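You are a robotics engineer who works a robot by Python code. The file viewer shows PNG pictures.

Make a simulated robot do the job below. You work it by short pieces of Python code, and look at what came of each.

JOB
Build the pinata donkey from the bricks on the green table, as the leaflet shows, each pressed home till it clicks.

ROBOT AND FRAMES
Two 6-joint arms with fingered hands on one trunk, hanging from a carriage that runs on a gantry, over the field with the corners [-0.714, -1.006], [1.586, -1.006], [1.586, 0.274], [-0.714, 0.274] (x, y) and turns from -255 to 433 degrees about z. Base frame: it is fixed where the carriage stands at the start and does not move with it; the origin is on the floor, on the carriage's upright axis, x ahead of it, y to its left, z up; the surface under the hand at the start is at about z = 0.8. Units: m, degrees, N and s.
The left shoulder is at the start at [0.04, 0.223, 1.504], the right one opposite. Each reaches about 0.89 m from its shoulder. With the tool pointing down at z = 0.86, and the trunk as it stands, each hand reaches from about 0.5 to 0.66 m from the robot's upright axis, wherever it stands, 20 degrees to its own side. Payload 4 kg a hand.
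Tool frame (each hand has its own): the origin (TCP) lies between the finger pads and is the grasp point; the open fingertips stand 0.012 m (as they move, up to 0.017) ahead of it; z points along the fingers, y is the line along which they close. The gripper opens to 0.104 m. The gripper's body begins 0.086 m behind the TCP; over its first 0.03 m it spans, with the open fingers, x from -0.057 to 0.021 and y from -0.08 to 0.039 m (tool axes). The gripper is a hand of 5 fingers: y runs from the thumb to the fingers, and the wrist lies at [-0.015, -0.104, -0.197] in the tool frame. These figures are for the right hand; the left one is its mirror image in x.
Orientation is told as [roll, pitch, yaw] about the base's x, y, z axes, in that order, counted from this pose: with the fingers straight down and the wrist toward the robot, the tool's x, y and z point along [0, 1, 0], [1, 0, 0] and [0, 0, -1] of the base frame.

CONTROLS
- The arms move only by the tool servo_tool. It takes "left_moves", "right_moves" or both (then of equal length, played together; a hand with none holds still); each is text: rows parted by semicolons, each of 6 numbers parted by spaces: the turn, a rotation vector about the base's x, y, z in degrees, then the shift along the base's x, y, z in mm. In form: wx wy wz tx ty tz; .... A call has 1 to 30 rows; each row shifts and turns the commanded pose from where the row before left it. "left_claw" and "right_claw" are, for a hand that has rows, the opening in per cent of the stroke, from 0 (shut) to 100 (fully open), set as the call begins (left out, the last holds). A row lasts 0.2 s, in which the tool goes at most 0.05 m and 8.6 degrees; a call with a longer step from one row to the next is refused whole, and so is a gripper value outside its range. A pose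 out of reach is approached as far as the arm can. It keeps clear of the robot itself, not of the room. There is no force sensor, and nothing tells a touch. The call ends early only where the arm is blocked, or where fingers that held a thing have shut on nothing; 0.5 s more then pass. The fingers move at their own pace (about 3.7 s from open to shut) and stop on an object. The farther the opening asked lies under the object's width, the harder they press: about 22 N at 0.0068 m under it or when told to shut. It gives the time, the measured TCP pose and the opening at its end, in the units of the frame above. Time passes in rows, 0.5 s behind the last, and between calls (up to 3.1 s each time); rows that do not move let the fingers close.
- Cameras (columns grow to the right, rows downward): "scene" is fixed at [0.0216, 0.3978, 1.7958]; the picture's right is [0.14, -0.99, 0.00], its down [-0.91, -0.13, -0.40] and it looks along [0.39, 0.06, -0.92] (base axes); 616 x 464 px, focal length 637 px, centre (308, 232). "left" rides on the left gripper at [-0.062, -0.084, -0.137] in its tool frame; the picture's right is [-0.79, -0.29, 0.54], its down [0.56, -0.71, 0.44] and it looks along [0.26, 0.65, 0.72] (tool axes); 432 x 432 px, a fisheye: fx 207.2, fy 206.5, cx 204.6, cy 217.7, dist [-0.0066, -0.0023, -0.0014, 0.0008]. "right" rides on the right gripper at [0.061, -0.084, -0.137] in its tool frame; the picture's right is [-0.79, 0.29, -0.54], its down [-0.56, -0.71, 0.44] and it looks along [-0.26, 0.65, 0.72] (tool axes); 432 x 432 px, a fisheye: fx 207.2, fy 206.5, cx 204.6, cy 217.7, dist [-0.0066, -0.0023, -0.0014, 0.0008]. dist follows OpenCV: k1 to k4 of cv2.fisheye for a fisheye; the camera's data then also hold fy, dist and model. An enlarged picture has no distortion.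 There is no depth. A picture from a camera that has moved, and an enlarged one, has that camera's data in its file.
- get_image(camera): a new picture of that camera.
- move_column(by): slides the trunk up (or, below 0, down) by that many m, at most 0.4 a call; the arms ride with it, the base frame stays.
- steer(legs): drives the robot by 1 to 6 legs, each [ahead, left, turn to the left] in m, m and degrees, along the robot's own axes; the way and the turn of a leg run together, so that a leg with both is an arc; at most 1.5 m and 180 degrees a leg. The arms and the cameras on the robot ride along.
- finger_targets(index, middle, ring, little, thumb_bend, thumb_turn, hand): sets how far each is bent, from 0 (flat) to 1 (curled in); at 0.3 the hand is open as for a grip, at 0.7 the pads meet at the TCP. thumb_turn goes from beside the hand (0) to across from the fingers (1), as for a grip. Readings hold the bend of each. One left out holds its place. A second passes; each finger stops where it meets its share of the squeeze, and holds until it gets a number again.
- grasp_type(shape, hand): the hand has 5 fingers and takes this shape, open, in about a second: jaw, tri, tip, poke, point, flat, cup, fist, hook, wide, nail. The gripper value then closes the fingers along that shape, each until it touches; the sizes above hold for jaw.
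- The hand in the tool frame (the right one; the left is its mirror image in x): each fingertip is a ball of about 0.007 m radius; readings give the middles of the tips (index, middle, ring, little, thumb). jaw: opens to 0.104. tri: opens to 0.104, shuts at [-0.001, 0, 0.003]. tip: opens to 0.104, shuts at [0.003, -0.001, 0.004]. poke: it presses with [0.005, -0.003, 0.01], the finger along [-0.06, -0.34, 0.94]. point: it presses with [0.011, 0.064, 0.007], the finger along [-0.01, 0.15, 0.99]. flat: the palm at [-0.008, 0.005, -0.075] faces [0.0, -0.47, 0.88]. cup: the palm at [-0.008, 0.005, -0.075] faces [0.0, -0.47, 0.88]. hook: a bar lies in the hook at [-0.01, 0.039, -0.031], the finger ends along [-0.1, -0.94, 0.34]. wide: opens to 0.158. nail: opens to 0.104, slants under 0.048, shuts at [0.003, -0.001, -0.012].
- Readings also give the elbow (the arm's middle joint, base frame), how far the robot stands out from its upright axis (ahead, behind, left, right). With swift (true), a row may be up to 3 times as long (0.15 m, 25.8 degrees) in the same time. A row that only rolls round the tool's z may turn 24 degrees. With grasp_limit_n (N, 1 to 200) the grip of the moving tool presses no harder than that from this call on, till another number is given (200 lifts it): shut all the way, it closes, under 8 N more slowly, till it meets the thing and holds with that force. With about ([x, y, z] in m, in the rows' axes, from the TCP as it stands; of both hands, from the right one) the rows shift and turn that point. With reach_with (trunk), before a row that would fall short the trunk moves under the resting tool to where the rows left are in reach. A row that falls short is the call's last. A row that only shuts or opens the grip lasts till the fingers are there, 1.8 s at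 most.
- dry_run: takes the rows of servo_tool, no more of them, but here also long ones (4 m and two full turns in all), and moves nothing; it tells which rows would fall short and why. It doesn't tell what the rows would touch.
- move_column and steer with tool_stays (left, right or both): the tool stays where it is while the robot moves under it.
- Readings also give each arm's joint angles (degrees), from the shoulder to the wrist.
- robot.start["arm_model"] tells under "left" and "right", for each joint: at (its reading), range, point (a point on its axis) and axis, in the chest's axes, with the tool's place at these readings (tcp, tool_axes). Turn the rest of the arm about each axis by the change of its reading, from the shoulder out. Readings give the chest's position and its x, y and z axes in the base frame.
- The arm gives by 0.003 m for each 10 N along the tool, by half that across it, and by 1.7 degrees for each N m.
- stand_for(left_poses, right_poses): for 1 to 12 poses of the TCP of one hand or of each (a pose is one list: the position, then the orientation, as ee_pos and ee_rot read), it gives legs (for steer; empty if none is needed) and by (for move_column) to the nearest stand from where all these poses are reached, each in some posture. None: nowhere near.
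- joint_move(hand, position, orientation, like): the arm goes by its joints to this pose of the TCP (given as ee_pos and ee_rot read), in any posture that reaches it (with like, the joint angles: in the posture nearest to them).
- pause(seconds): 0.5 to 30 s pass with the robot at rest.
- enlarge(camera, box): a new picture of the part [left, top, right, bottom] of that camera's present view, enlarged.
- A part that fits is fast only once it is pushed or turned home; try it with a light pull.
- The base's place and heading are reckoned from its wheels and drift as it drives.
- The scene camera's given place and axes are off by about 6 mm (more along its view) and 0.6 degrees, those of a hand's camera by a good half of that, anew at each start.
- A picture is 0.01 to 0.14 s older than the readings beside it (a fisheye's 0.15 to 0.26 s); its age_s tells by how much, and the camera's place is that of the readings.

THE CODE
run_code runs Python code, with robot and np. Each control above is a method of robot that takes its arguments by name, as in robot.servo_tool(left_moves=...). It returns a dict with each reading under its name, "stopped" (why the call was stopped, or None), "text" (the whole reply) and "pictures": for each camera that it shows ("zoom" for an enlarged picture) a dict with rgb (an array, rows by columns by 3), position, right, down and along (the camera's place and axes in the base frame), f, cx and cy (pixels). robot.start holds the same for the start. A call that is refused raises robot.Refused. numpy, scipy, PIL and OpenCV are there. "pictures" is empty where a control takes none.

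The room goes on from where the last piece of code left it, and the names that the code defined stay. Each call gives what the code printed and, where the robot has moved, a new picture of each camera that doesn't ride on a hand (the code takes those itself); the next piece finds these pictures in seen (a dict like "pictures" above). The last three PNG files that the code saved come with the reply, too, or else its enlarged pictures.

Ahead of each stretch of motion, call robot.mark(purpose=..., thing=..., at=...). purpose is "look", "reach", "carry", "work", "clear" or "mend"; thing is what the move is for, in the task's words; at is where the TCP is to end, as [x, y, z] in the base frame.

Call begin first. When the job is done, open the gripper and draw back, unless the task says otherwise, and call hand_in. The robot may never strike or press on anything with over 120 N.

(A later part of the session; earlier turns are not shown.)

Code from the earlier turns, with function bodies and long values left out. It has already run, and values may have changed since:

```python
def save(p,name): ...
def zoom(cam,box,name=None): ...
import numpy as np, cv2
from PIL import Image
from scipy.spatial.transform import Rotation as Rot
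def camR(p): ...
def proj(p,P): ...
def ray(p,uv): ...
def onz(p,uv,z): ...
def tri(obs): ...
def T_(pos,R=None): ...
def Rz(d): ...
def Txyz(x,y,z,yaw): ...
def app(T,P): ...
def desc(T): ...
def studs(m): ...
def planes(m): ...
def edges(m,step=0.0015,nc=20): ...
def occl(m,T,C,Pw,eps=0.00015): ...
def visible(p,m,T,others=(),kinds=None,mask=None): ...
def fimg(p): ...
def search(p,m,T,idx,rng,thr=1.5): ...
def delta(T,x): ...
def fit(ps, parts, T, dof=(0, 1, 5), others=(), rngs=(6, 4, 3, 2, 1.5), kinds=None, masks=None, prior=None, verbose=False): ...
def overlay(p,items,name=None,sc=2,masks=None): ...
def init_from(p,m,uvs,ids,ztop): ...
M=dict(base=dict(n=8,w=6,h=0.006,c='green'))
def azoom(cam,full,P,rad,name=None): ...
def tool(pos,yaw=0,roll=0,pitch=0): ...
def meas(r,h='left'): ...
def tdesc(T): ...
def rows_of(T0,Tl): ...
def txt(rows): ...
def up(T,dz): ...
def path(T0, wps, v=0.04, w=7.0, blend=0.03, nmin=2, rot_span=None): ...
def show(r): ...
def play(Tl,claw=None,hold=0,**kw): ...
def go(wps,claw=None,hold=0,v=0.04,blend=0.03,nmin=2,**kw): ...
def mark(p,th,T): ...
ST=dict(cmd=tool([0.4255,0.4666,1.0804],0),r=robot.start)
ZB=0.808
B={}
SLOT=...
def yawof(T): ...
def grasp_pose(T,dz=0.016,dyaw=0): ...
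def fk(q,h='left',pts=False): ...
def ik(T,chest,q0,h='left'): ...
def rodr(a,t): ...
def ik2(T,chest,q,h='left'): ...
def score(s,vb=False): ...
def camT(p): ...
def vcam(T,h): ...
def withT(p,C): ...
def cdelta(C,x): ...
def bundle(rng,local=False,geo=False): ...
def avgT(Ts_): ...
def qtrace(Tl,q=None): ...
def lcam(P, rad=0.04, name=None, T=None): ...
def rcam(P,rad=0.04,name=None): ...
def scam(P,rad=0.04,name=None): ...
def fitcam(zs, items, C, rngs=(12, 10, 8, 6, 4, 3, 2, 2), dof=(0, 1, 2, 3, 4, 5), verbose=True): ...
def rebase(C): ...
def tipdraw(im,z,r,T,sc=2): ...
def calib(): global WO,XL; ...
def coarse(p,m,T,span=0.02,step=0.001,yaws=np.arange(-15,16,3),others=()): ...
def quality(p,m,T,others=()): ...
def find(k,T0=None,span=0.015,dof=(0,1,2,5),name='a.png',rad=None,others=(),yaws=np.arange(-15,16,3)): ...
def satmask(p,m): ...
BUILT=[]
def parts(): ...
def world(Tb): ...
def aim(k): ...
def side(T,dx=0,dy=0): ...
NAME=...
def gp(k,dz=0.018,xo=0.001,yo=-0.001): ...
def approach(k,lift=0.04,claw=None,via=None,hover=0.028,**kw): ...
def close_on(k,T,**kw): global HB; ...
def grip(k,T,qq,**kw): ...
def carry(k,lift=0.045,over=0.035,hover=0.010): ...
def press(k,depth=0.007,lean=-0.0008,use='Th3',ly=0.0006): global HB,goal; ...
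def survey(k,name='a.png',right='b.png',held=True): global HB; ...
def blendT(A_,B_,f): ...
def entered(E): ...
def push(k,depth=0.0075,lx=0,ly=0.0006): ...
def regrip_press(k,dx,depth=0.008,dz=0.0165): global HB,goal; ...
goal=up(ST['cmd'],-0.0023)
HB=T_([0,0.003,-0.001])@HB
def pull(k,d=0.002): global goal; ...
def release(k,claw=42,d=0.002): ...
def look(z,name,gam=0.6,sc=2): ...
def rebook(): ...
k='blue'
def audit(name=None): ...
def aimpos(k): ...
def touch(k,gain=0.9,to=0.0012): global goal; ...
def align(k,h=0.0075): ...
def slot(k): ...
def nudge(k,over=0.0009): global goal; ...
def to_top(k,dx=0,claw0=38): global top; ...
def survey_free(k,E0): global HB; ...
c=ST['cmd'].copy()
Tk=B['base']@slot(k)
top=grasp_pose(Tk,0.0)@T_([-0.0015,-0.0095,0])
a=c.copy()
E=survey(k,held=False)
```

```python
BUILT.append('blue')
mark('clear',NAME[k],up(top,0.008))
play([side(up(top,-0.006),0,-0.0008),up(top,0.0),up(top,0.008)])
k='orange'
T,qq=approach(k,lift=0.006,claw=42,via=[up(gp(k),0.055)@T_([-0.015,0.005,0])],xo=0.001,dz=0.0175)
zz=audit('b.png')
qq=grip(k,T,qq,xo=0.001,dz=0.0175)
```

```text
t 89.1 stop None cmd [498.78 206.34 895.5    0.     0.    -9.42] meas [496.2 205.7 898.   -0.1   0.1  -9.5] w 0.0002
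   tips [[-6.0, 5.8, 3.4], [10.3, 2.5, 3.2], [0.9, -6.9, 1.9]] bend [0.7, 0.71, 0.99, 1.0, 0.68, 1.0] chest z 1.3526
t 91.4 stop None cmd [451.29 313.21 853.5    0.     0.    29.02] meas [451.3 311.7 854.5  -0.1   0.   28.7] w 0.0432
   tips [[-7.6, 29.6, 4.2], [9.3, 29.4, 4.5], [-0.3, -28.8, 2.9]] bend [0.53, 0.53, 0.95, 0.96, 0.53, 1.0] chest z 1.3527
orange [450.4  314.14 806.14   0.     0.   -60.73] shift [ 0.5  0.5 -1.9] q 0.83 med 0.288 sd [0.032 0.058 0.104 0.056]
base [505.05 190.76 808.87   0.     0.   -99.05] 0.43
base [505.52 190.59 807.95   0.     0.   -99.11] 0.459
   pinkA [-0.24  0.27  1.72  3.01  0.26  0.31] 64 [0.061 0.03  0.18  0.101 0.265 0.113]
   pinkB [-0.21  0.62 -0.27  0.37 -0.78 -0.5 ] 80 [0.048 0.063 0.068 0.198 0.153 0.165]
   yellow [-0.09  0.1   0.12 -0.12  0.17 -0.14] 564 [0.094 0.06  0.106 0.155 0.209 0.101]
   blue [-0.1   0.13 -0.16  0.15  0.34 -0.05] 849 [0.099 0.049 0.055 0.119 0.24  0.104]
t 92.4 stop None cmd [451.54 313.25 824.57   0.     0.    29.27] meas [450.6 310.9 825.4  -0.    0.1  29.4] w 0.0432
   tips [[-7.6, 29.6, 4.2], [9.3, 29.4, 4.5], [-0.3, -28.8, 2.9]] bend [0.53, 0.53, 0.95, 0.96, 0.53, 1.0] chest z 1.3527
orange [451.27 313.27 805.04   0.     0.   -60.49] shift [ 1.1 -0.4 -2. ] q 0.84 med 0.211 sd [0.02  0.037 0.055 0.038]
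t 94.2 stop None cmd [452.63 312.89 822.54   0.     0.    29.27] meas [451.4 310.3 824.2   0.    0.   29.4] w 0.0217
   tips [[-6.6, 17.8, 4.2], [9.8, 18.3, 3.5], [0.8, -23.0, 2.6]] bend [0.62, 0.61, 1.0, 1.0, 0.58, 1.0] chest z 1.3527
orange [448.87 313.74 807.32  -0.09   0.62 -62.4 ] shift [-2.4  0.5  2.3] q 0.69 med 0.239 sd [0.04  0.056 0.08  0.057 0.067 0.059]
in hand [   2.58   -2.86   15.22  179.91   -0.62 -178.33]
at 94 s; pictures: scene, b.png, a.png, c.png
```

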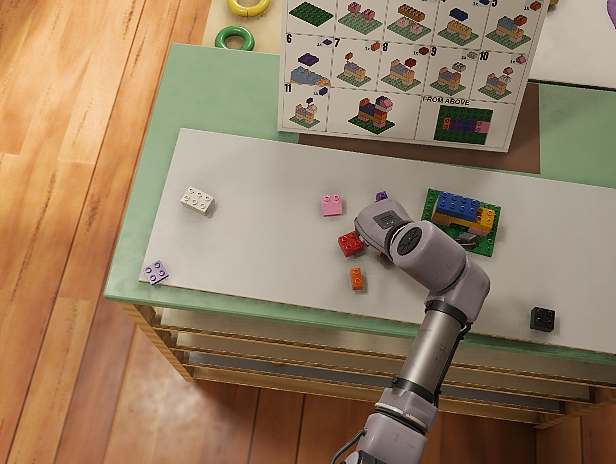

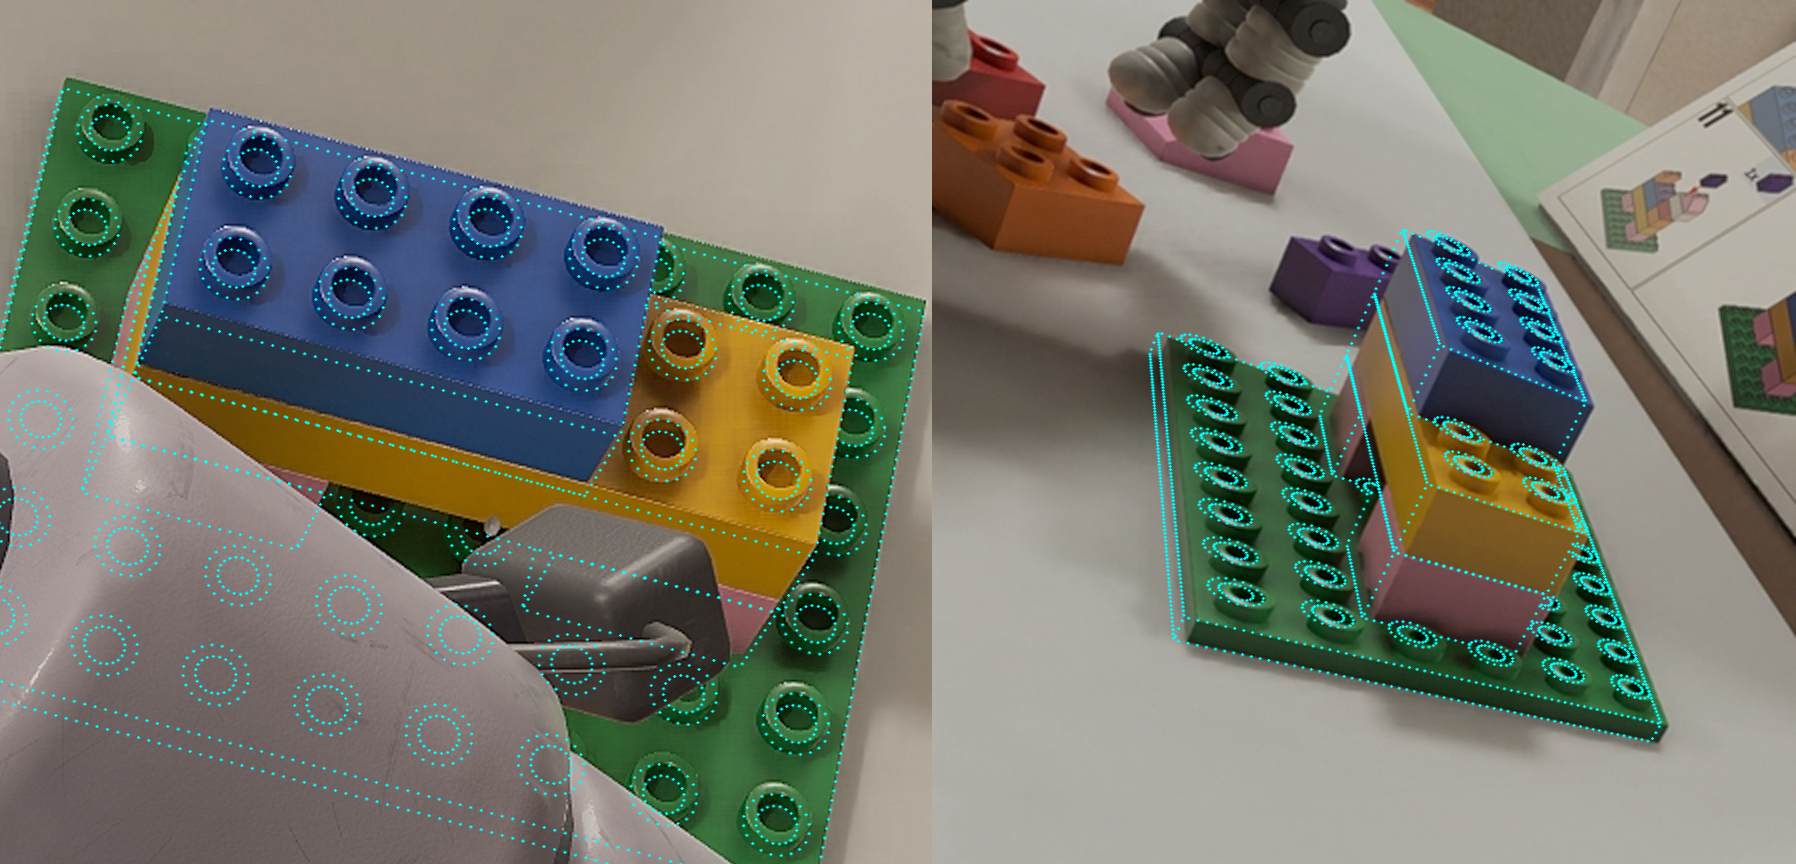

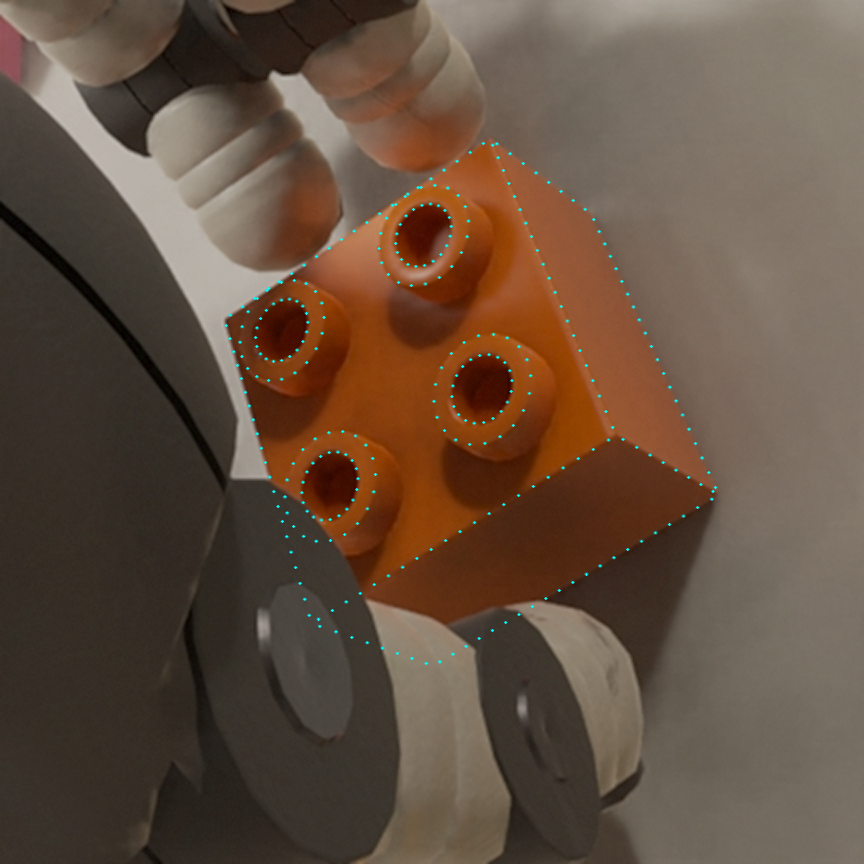

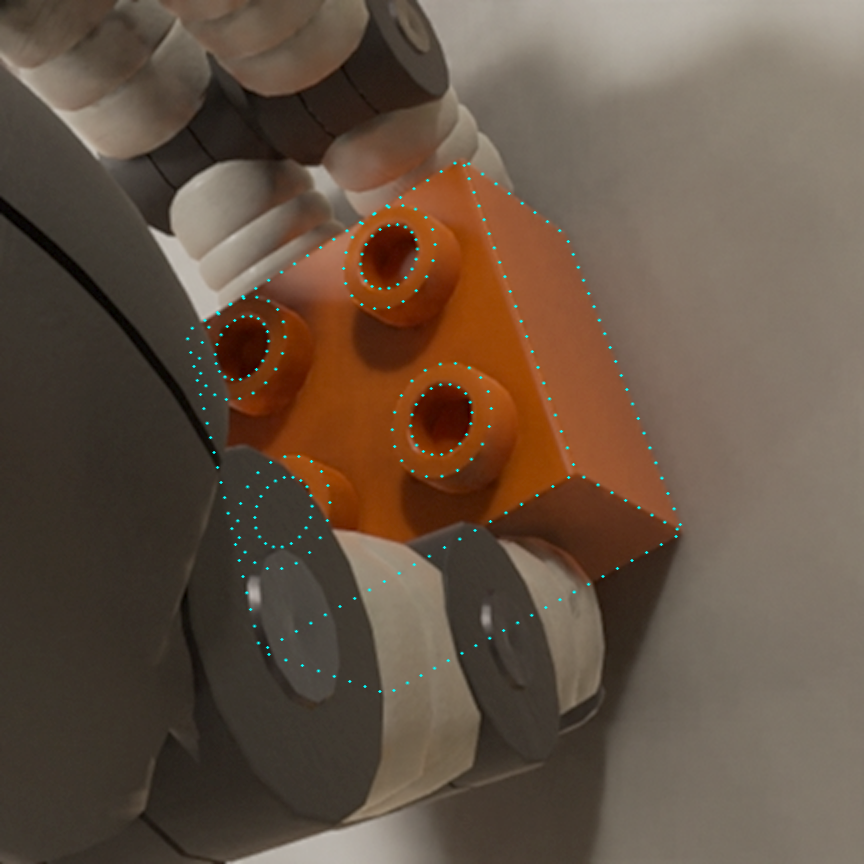

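```python
def audit(name=None):
    top=max(SLOT[j][1] for j in BUILT)
    zs=scam(B['base'][:3,3]+[0,0,0.01*top+0.005],0.062+0.002*top); z3=rcam(B['base'][:3,3]+[0,-0.005,0.01*top+0.005],0.06+0.004*top)
    Tb,_=coarse(z3,M['base'],B['base'],span=0.005,step=0.0005,yaws=(-1.5,-1,-0.5,0,0.5,1,1.5),others=world(B['base'])[1:])
    Tb,_=fit([z3],parts(),Tb,dof=(0,1,5),rngs=(4,3,2),masks=satmask); B['base']=Tb
    W=world(B['base']); zz=[]
    for z in(zs,z3):
        Tb,_=fit(z,M['base'],B['base'],dof=(0,1,5),rngs=(4,3,2),others=W[1:],masks=satmask)
        if z is zs: Tn=Tb
        Tb,i_=fit(z,M['base'],Tb,dof=(0,1,2,5),rngs=(2,2,1.5),others=W[1:],masks=satmask); print('base',desc(Tb),i_['med'],i_['n']); zz.append(withT(z,B['base']@np.linalg.inv(Tb)@camT(z)))
    for i,j in enumerate(BUILT):
        try:
            Th,ih=fit(zz,M[j],W[i+1][1],dof=range(6),rngs=(3,2,1.5),masks=satmask,others=W[:i+1]+W[i+2:]); print('  ',j,desc(np.linalg.inv(W[i+1][1])@Th),ih['n'],ih['sd'])
        except Exception as e: print('  ',j,'not seen')
    if name:
        a=overlay(zz[0],W); b=overlay(zz[1],W); Image.fromarray(np.hstack([a[32:-32,150:-150],b])).save(name)
    if np.linalg.norm(Tn[:3,3]-B['base'][:3,3])<0.003: B['base']=Tn
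    return zz
zz=audit()
def carry(k,lift=0.045,over=0.035,hover=0.010,dx=0):
    goal=side(B['base']@slot(k)@np.linalg.inv(HB),dx); mark('carry',NAME[k],goal)
    Tl=path(ST['cmd'],[up(ST['cmd'],lift),side(up(goal,over),dx),up(goal,hover)],v=0.045,blend=0.02 if not dx else 0.01)
    d=robot.dry_run(left_moves=txt(rows_of(ST['cmd'],Tl+[up(goal,-0.012)])))['text']; assert d.startswith('every row'),d
    print('last rows, brick in slot frame',[desc(np.linalg.inv(B['base']@slot(k))@T@HB)[:3].round(0).tolist() for T in Tl[-6:]])
    return Tl
ST['cmd'][2,3]+=0.0015
Tl=carry(k,lift=0.075,over=0.055,hover=0.009,dx=0.003)
```

```text
base [506.87 190.48 809.02   0.     0.   -99.07] 0.225 917
base [507.33 190.51 807.74   0.     0.   -99.09] 0.25 1433
   pinkA [-0.06 -0.04  0.01 -0.43  0.32  0.22] 164 [0.02  0.013 0.044 0.046 0.048 0.032]
   pinkB [-0.13 -0.1   0.21 -0.61  0.08  0.32] 158 [0.041 0.057 0.061 0.177 0.101 0.104]
   yellow [-0.02  0.15 -0.06  0.13  0.04  0.01] 769 [0.04  0.038 0.062 0.087 0.089 0.047]
   blue [-0.07  0.04 -0.04  0.04  0.44  0.08] 1036 [0.036 0.025 0.029 0.058 0.084 0.042]
last rows, brick in slot frame [[-62.0, -35.0, 44.0], [-35.0, -21.0, 48.0], [-9.0, -8.0, 53.0], [5.0, 0.0, 37.0], [3.0, 0.0, 16.0], [3.0, 0.0, 9.0]]
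at 94 s; pictures: scene, 468_zoom.png, 469_zoom.png
```

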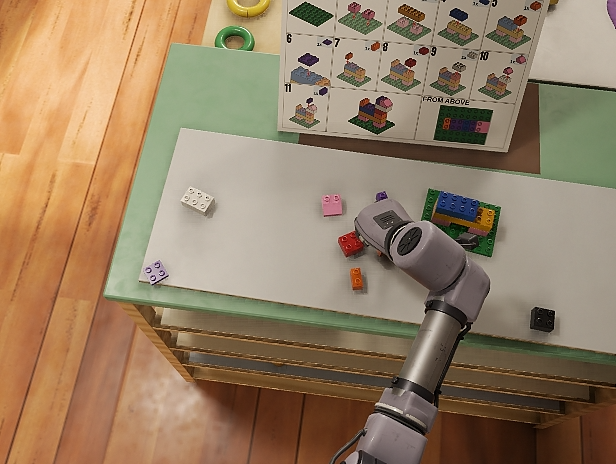

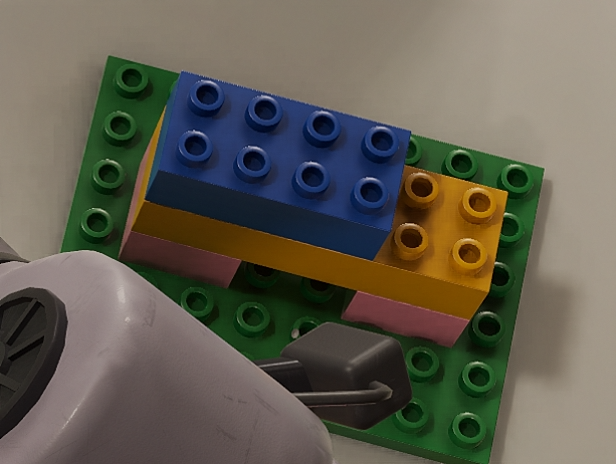

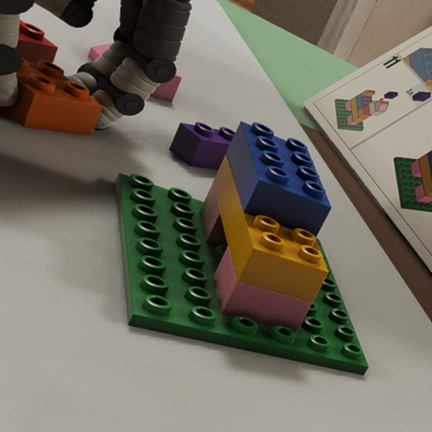

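```python
mark('carry',NAME[k],Tl[-1])
play(Tl); E=survey(k)
```

```text
t 96.8 stop None cmd [504.47 152.92 877.15  -0.62  -0.07  -7.4 ] meas [503.2 150.9 875.8  -0.6   0.   -7.4] w 0.0213
   tips [[-6.6, 17.8, 4.2], [9.8, 18.3, 3.5], [0.0, -22.4, 3.1]] bend [0.61, 0.62, 1.0, 1.0, 0.58, 1.0] chest z 1.3527
L base [507.08 191.43 807.1   -0.19  -0.37 -99.07] 0.265 R base [507.2  190.26 807.81  -0.05  -0.05 -99.08] 0.25 
hand [   1.79   -3.46   14.43 -179.96   -0.71 -179.59] 
err L [5.03 0.09 9.82 0.38 0.35 1.2 ] 0.233 216 
err L+R [ 5.26 -0.27 10.47  0.32  0.45  1.26] 0.392
at 97 s; pictures: scene, a.png, b.png
```

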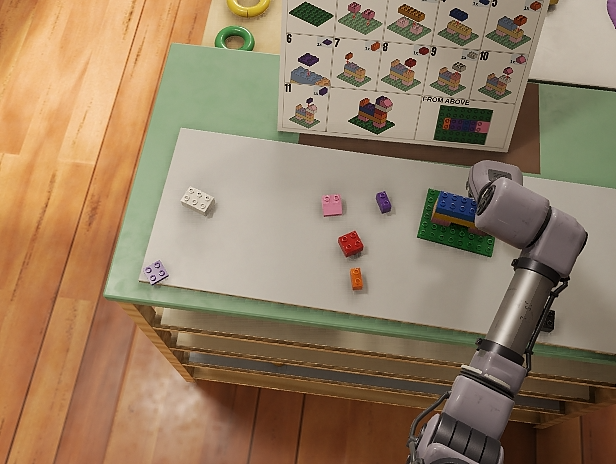

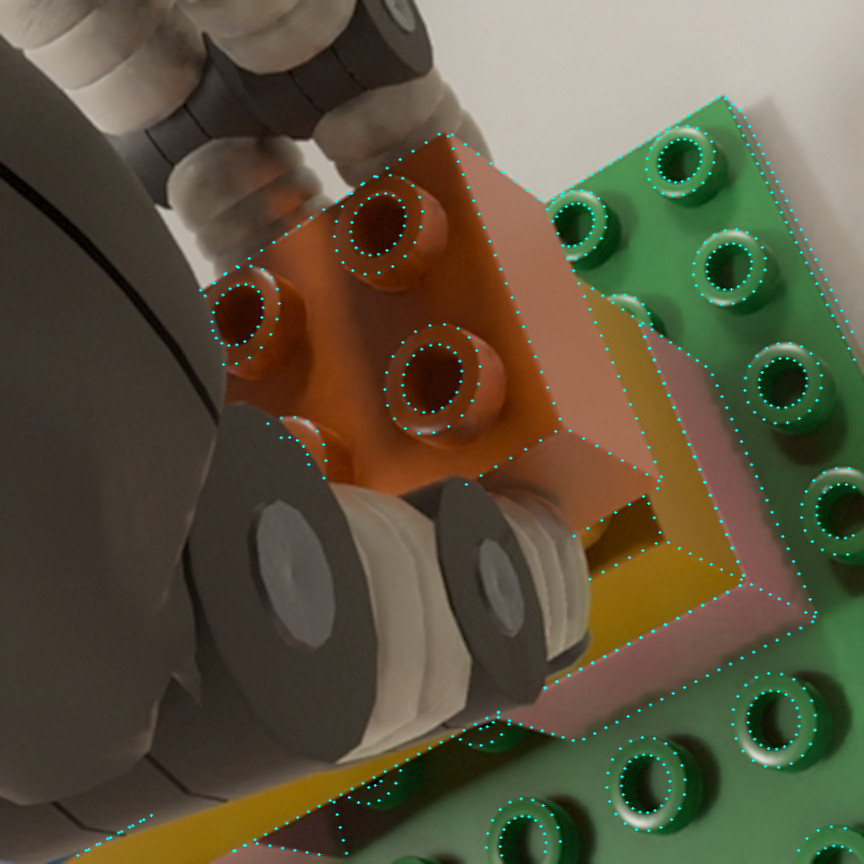

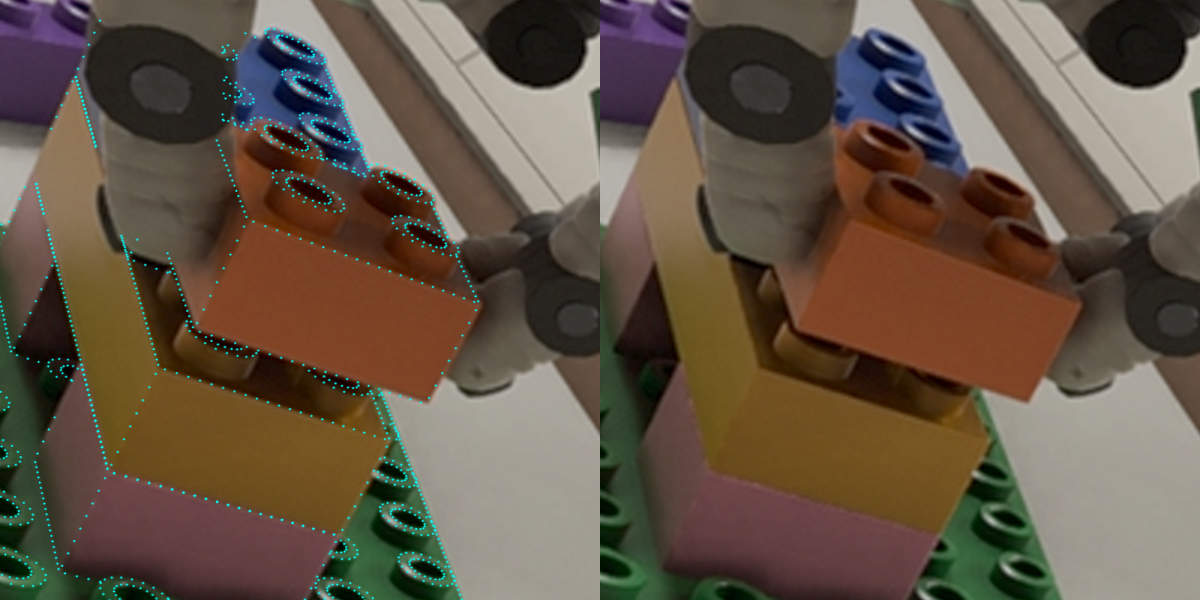

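```python
def touch(k,to=0.0015,dx=0):
    global goal
    e=desc(ST['E']); keep=Rot.from_euler('xyz',[e[3] if abs(e[3])<0.9 else 0,e[4] if abs(e[4])<0.9 else 0,e[5] if abs(e[5])<0.45 else 0],degrees=True).as_matrix()
    goal=ST['Tb']@slot(k)@T_([dx,0,0],keep)@np.linalg.inv(HB); h=e[2]/1000
    mark('work','press home: '+NAME[k],goal)
    Tl=[blendT(ST['cmd'],up(goal,min(h,0.008)),0.55)] if np.hypot(e[0],e[1])>2 else []
    Tl+=[up(goal,d) for d in [min(h,0.0078),min(h,0.006),0.0042,0.0027,to]]
    play(Tl); return survey(k)
def entered(E): return np.hypot(E[0,3],E[1,3])<0.00045 and E[2,3]<0.00395
def seat(k,depth=0.0075,lx=-0.0006,ly=0.0,dx=0):
    E=touch(k,dx=dx)
    for i in range(2):
        if not entered(E) and np.hypot(E[0,3],E[1,3])<0.002: E=nudge(k)
    if entered(E): E=push(k,depth,lx,ly)
    else: print('NOT ENTERED')
    return E
E=seat(k)
```

```text
t 98.2 stop None cmd [505.47 157.94 868.15  -0.63  -0.08  -8.66] meas [504.5 155.8 870.4  -0.6  -0.1  -8.9] w 0.0212
   tips [[-6.6, 17.8, 4.2], [9.8, 18.3, 3.5], [-1.5, -22.8, 2.9]] bend [0.62, 0.62, 1.0, 1.0, 0.58, 1.0] chest z 1.3528
L base [507.09 191.57 805.35  -0.28  -0.34 -98.97] 0.28 R base [507.18 191.16 807.8   -0.05  -0.05 -99.17] 0.254 
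hand [   1.72   -3.51   14.42  179.88   -0.58 -179.83] 
err L [0.05 0.08 2.78 0.31 0.18 0.12] 0.206 213 
err L+R [ 0.21 -0.18  3.27  0.24  0.29  0.14] 0.316
t 99.4 stop None cmd [505.57 158.54 859.15  -0.63  -0.08  -8.66] meas [504.8 154.6 866.3  -0.7  -0.2  -8.9] w 0.0223
   tips [[-6.4, 16.8, 3.1], [10.1, 16.6, 2.9], [-0.2, -23.1, 2.8]] bend [0.62, 0.63, 1.0, 1.0, 0.58, 1.0] chest z 1.3528
L base [506.45 192.28 800.72  -0.44  -0.23 -98.97] 0.28 R base [506.67 190.92 807.69  -0.08  -0.06 -99.16] 0.265 
hand [   1.59   -4.22   13.5   179.34   -0.44 -179.91] 
err L [-0.04  0.26 -0.72  0.28  0.06  0.15] 0.245 208 
err L+R [ 0.23 -0.27 -0.12 -0.14  0.04  0.22] 0.311
at 99 s; pictures: scene, a.png, b.png
```

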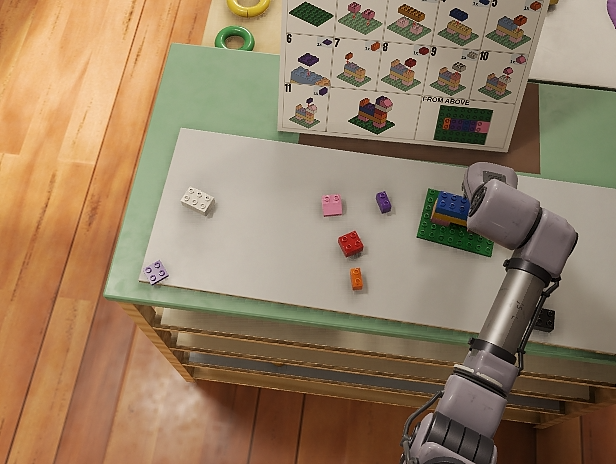

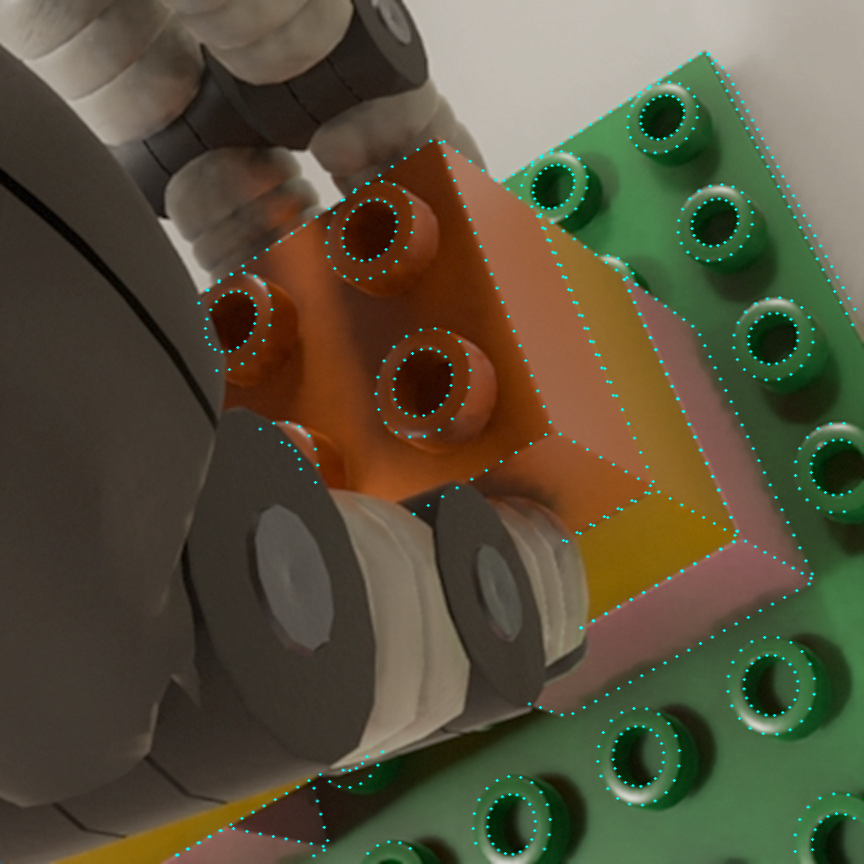

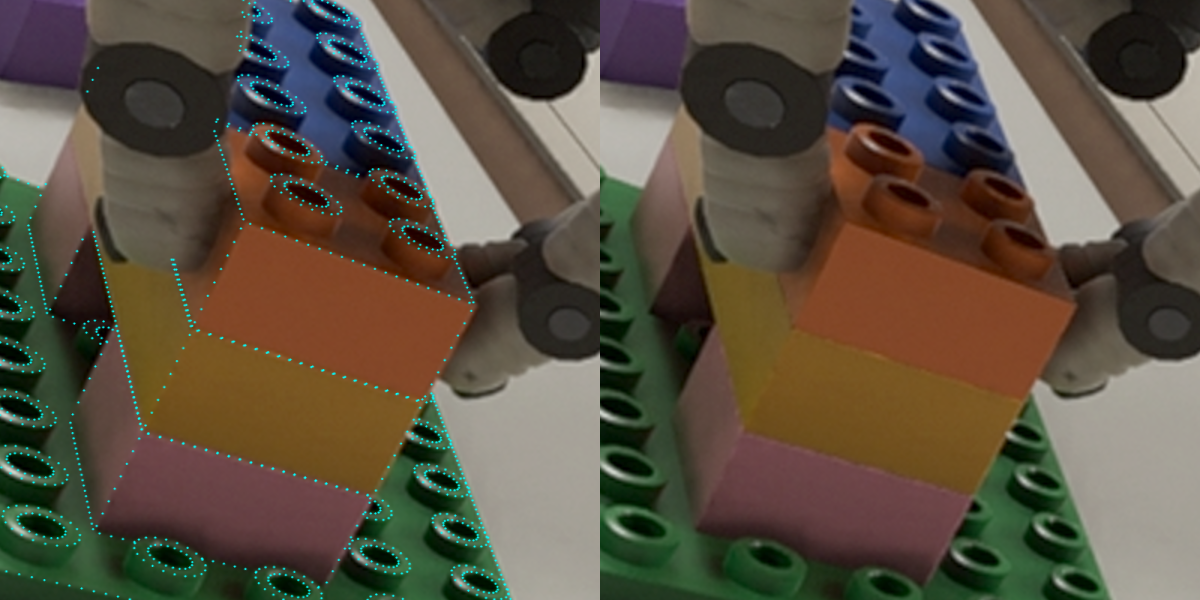

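```python
def pull(k,d=0.002):
    global goal
    goal=side(up(ST['cmd'],ZB-0.0003-ST['Tb'][2,3]+0.0007),0,0.0003)
    mark('work','light pull: '+NAME[k],up(goal,d))
    play([blendT(ST['cmd'],goal,0.55),up(goal,d)]); return survey(k)
E=pull(k)
assert abs(E[2,3])<0.0007
E=release(k)
Ttool=B['base']@np.linalg.inv(ST['Tb'])@ST['cmd']
z=rcam(Ttool[:3,3],0.01); z=withT(z,B['base']@np.linalg.inv(ST['Tb2'])@camT(z))
def rect(z,Tp,x0,ys=(-0.05,0.06),zs=(-0.025,0.02),res=1e-4):
    Y,Z=np.meshgrid(np.arange(*ys,res),np.arange(*zs,res)); P=np.stack([0*Y+x0,Y,Z],-1).reshape(-1,3)
    uv=(proj(z,app(Tp,P))-0.5).astype(np.float32).reshape(*Y.shape,2)
    im=cv2.remap(np.asarray(z['rgb']).astype(np.uint8),uv[...,0],uv[...,1],cv2.INTER_CUBIC); im=(255*(im/255.)**0.6).astype(np.uint8)
    for v in np.arange(-0.02,0.02,0.005): j=int(round((v-zs[0])/res)); im[j,::3]=(0,255,255); cv2.putText(im,'%d'%round(v*1000),(2,j-2),0,0.5,(255,255,255))
    for v in np.arange(-0.04,0.06,0.01): j=int(round((v-ys[0])/res)); im[::3,j]=(0,255,255); cv2.putText(im,'%d'%round(v*1000),(j+2,14),0,0.5,(255,255,255))
    return im
Image.fromarray(np.vstack([rect(z,Ttool,x) for x in(0,-0.008,0.0097)])).save('c.png')
```

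```text
t 100.2 stop None cmd [505.87 158.49 868.83  -0.63  -0.08  -8.66] meas [502.7 155.9 868.   -0.6   0.   -8.9] w 0.0224
   tips [[-6.4, 16.8, 3.1], [9.8, 17.1, 4.2], [-0.2, -23.1, 2.8]] bend [0.62, 0.62, 1.0, 1.0, 0.57, 1.0] chest z 1.3525
L base [507.32 192.34 809.48  -0.14  -0.32 -99.37] 0.28 R base [506.22 192.05 807.72  -0.07  -0.04 -99.48] 0.267 
hand [   1.83   -4.06   14.31  179.84   -0.33 -179.48] 
err L [-0.05  0.36 -0.85  0.34 -0.04  0.09] 0.262 208 
err L+R [ 0.27 -0.19 -0.06  0.07  0.02  0.19] 0.328
t 101.5 stop None cmd [505.87 158.49 866.53  -0.63  -0.08  -8.66] meas [503.5 157.9 866.2  -0.6   0.   -8.9] w 0.0436
   tips [[-8.3, 30.0, 3.4], [10.3, 29.5, 4.9], [-0.2, -30.9, 3.1]] bend [0.52, 0.53, 0.97, 0.98, 0.55, 1.0] chest z 1.3527
L base [507.74 192.32 808.67  -0.2   -0.39 -99.36] 0.278 R base [506.54 192.36 807.72  -0.04  -0.03 -99.57] 0.279 
hand [   1.83   -4.06   14.31  179.84   -0.33 -179.48] 
err L [-0.01  0.23 -0.69  0.29  0.14  0.13] 0.219 231 
err L+R [ 0.27 -0.12 -0.09  0.25  0.11  0.12] 0.311
at 101 s; pictures: scene, a.png, b.png, c.png
```

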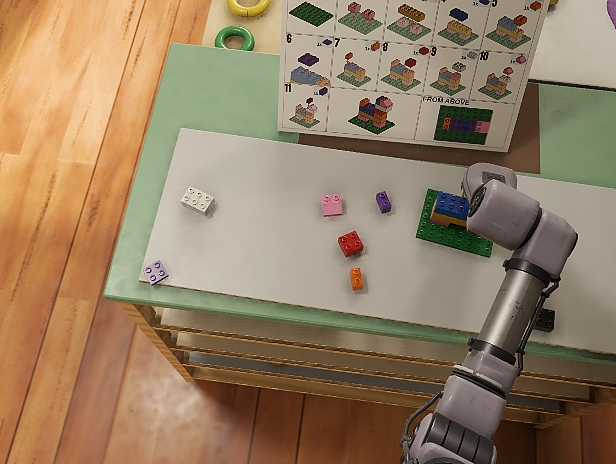

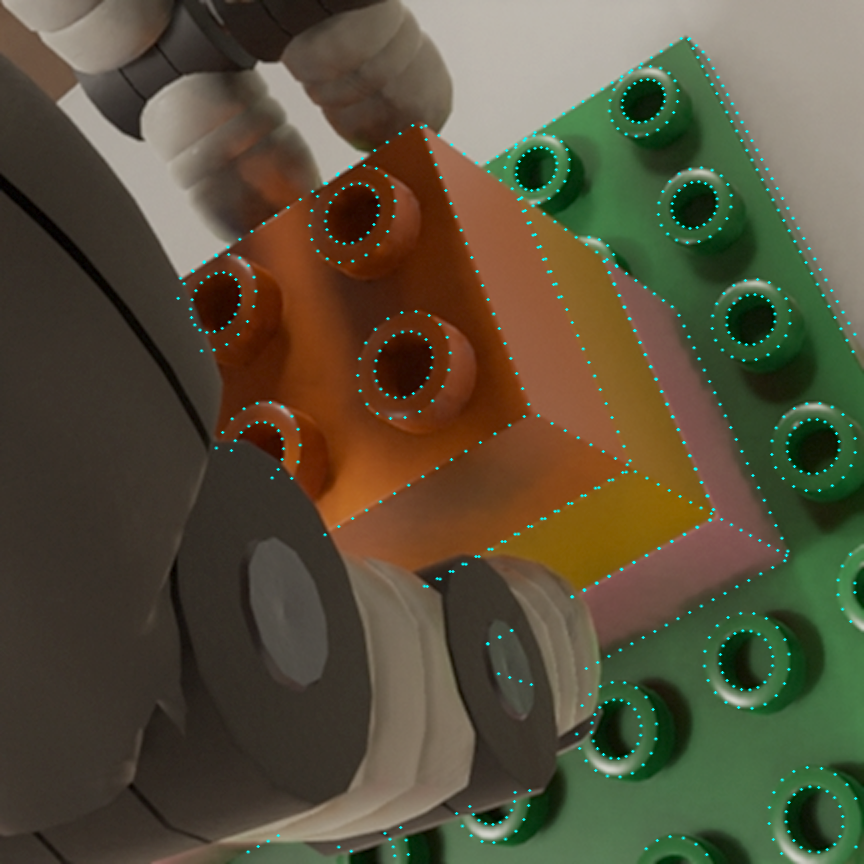

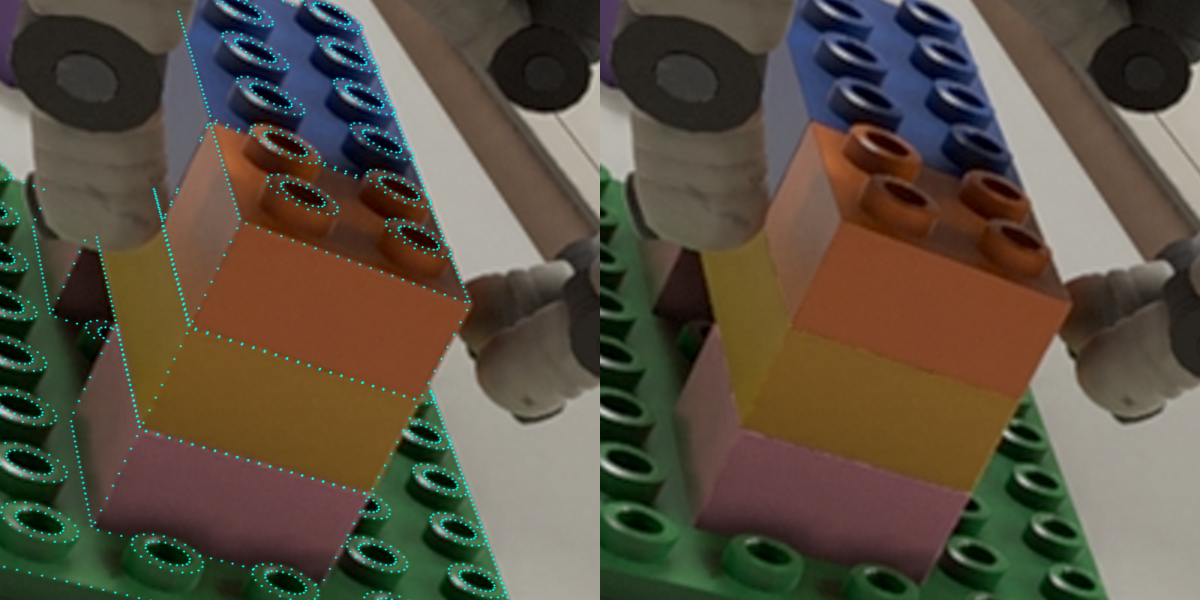

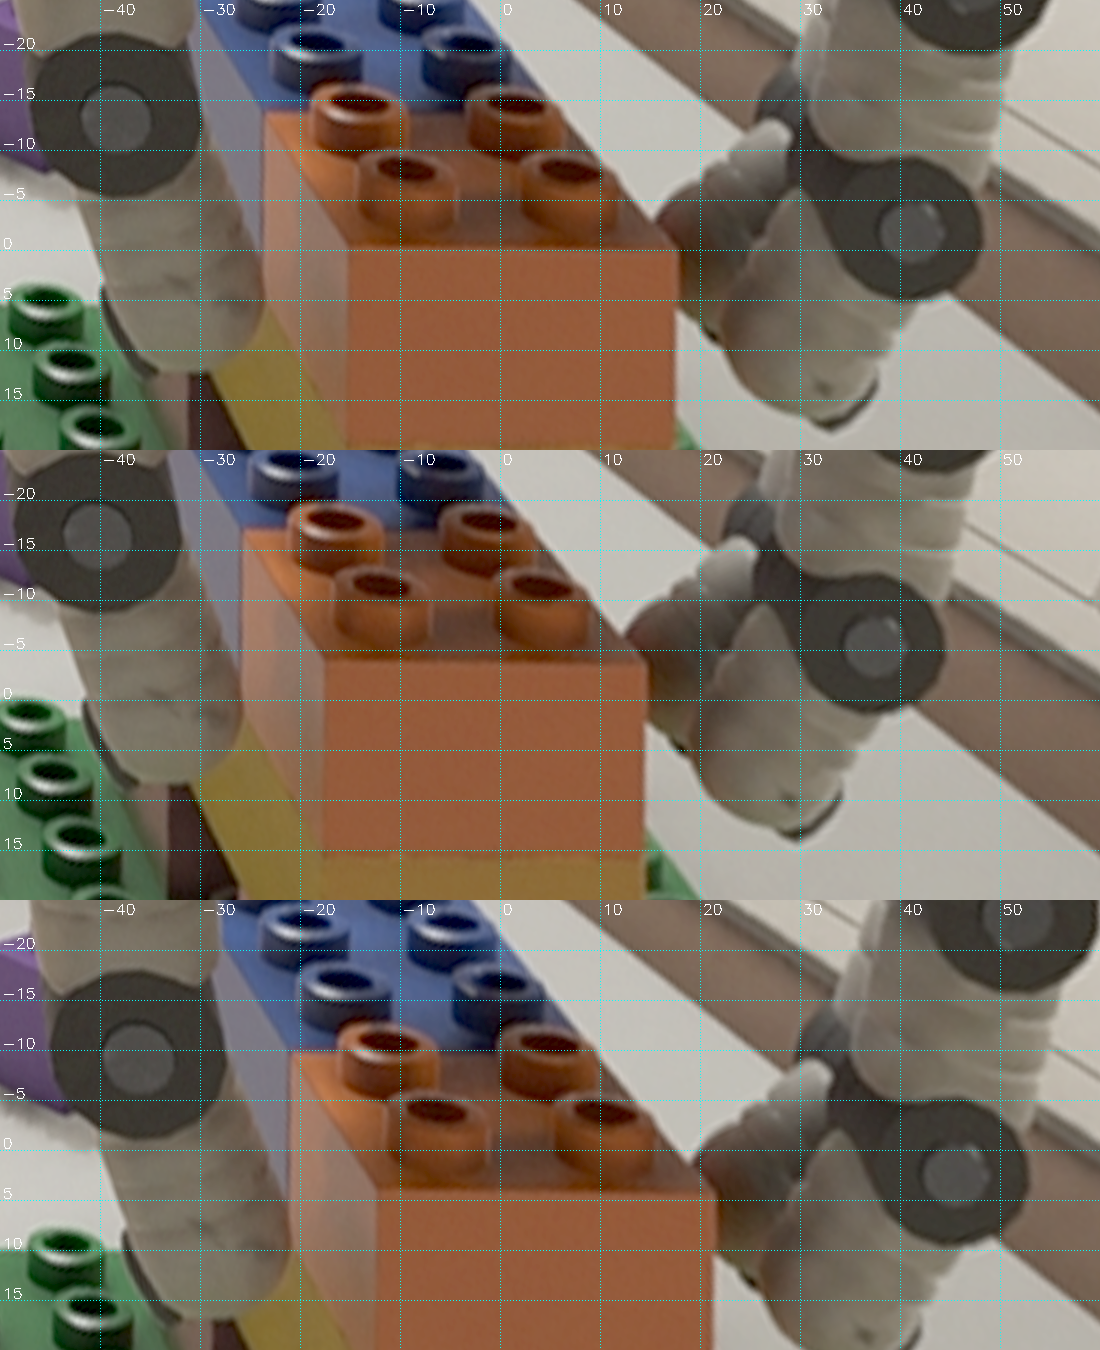

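```python
rebook()
k='plate'
T,qq=approach(k,lift=0.035,claw=40,via=[up(gp(k),0.05)@T_([-0.05,0,0])],xo=0.001,yo=-0.002,dz=0.0125,hover=0.018)
zz=audit('b.png')
```

```text
rebook [-1.1986  0.0428 -0.6721]
t 105.0 stop None cmd [351.78 683.92 838.5    0.     0.    39.72] meas [352.6 681.5 837.9   0.1   0.2  39.7] w 0.042
   tips [[-8.0, 28.2, 3.7], [10.3, 27.7, 4.6], [-0.4, -29.1, 2.7]] bend [0.54, 0.54, 0.95, 0.96, 0.53, 1.0] chest z 1.3527
plate [346.21 686.18 805.93   0.     0.   -50.1 ] shift [-3.4  2.8 -2.1] q 0.78 med 0.249 sd [0.022 0.072 0.111 0.054]
base [506.23 192.28 808.53   0.     0.   -99.58] 0.204 1295
base [506.79 192.31 807.9    0.     0.   -99.58] 0.234 1412
   pinkA [-0.02 -0.02 -0.03 -0.45  0.21  0.23] 166 [0.024 0.016 0.048 0.06  0.068 0.043]
   pinkB [-0.11 -0.07  0.25 -0.38  0.17  0.3 ] 161 [0.037 0.056 0.067 0.18  0.105 0.102]
   yellow [-0.    0.    0.19 -0.11  0.01  0.08] 389 [0.02  0.017 0.033 0.038 0.042 0.021]
   blue [-0.04  0.09 -0.05  0.22  0.42  0.08] 1008 [0.031 0.022 0.028 0.056 0.074 0.042]
   orange [-0.01  0.11 -0.24  0.15 -0.16  0.13] 576 [0.037 0.052 0.027 0.125 0.094 0.073]
at 105 s; pictures: scene, a.png, b.png
```

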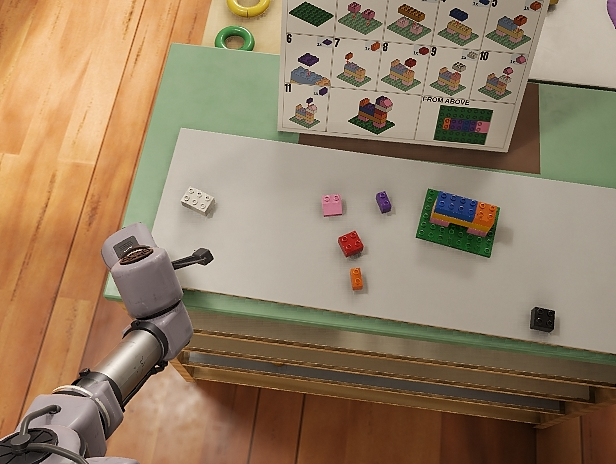

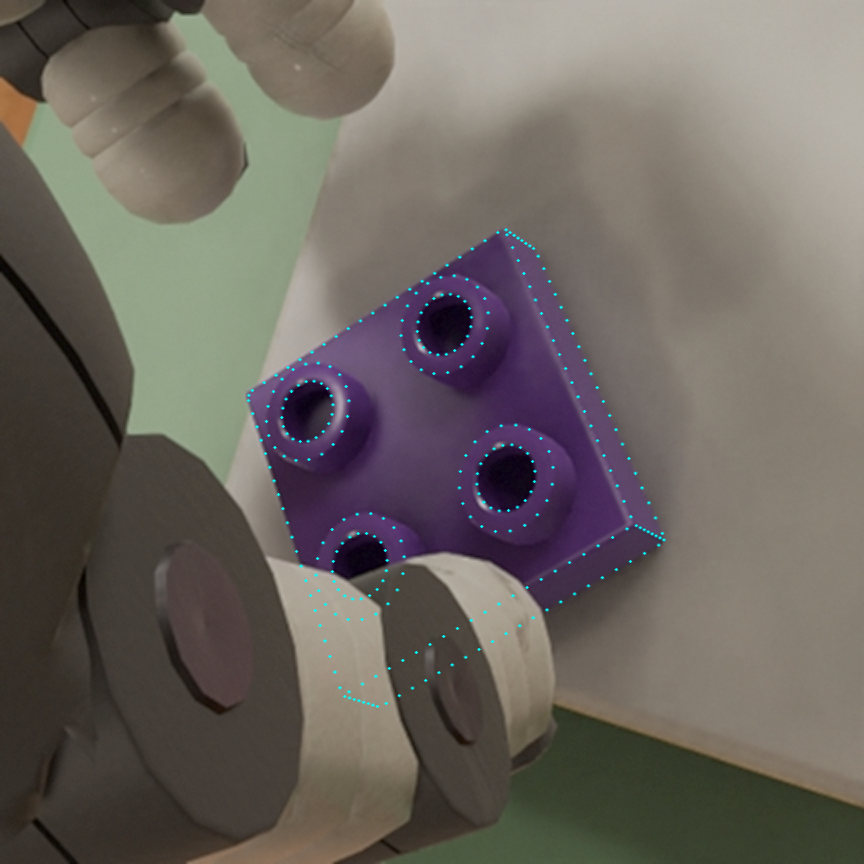

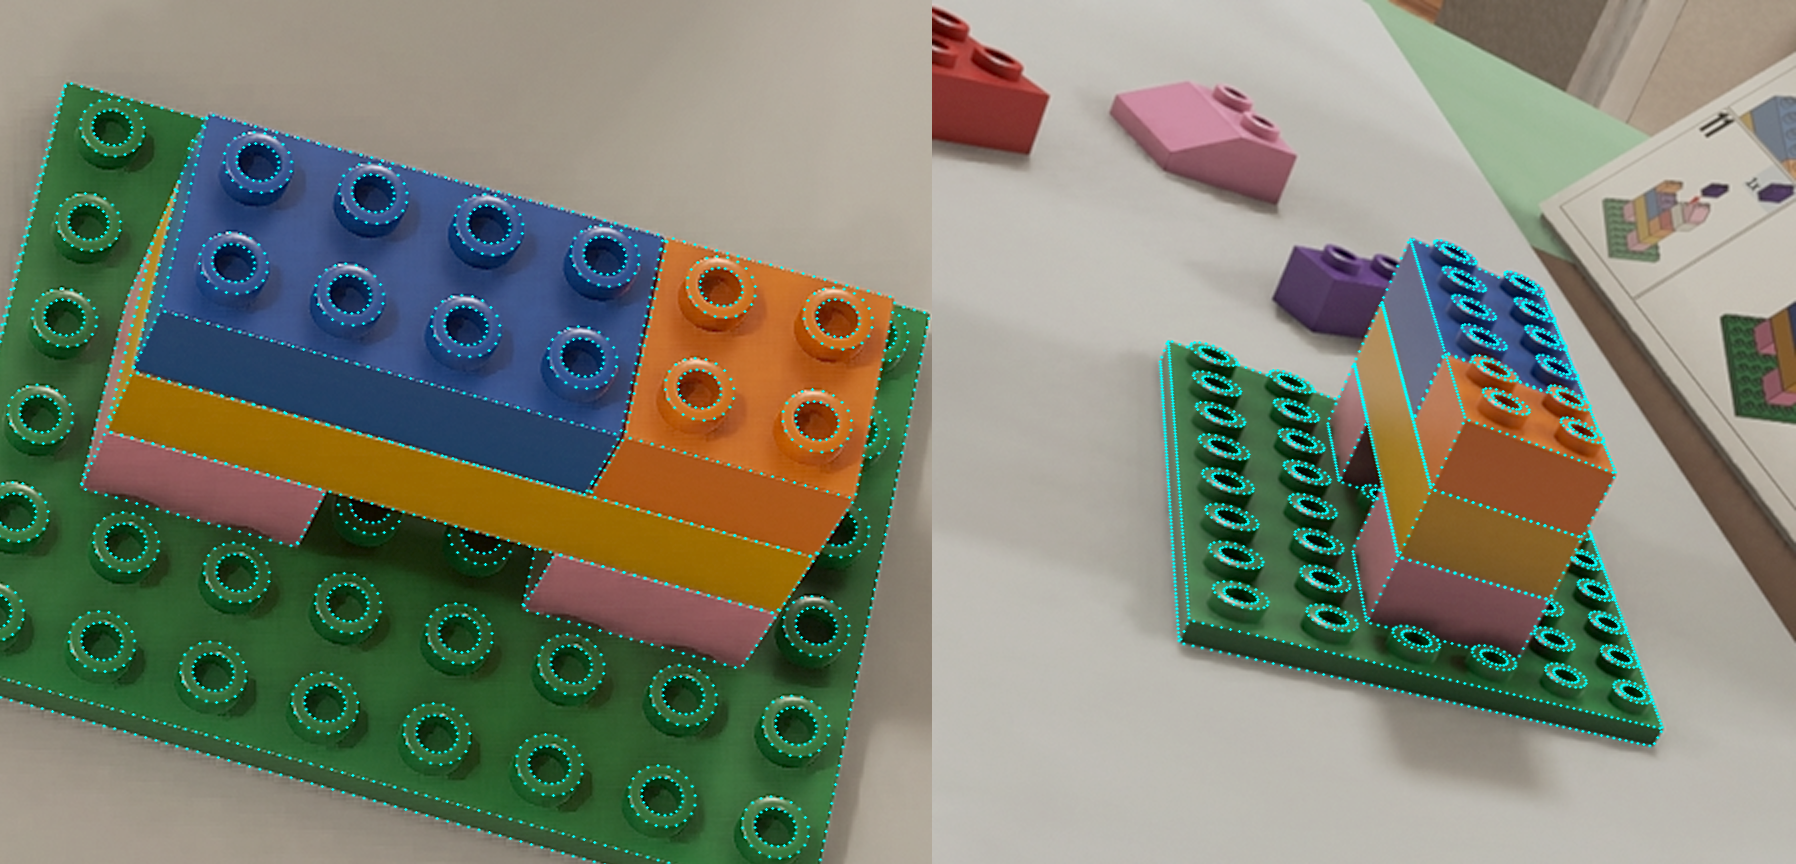

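```python
z=ST['z']; best=[]
for h in np.arange(0.006,0.0082,0.0002):
    m=dict(M['plate'],h=h); T2,inf=fit(z,m,up(T,0.0064-h),dof=(0,1,2,5),rngs=(5,4,3,2)); q_=quality(z,m,T2); best.append((q_-inf['med'],h,T2)); print(round(h*1000,1),desc(T2),inf['med'],q_)
_,h,T=max(best,key=lambda b:b[0]); M['plate']['h']=float(h); print(h)
overlay(z,[(M['plate'],T)],'a.png');
```

```text
6.0 [346.19 686.01 806.57   0.     0.   -50.08] 0.275 0.77
6.2 [346.21 686.12 806.22   0.     0.   -50.09] 0.267 0.77
6.4 [346.22 686.18 805.93   0.     0.   -50.1 ] 0.257 0.77
6.6 [346.24 686.29 805.59   0.     0.   -50.11] 0.262 0.79
6.8 [346.24 686.33 805.33   0.     0.   -50.11] 0.3 0.77
7.0 [346.26 686.38 805.07   0.     0.   -50.11] 0.318 0.78
7.2 [346.25 686.34 804.91   0.     0.   -50.11] 0.299 0.72
7.4 [346.23 686.26 804.82   0.     0.   -50.1 ] 0.304 0.7
7.6 [346.22 686.2  804.71   0.     0.   -50.11] 0.302 0.71
7.8 [346.21 686.15 804.57   0.     0.   -50.11] 0.275 0.75
8.0 [346.21 686.13 804.4    0.     0.   -50.12] 0.288 0.75
8.2 [346.22 686.17 804.15   0.     0.   -50.09] 0.286 0.75
0.006599999999999999
at 105 s; pictures: a.png
```

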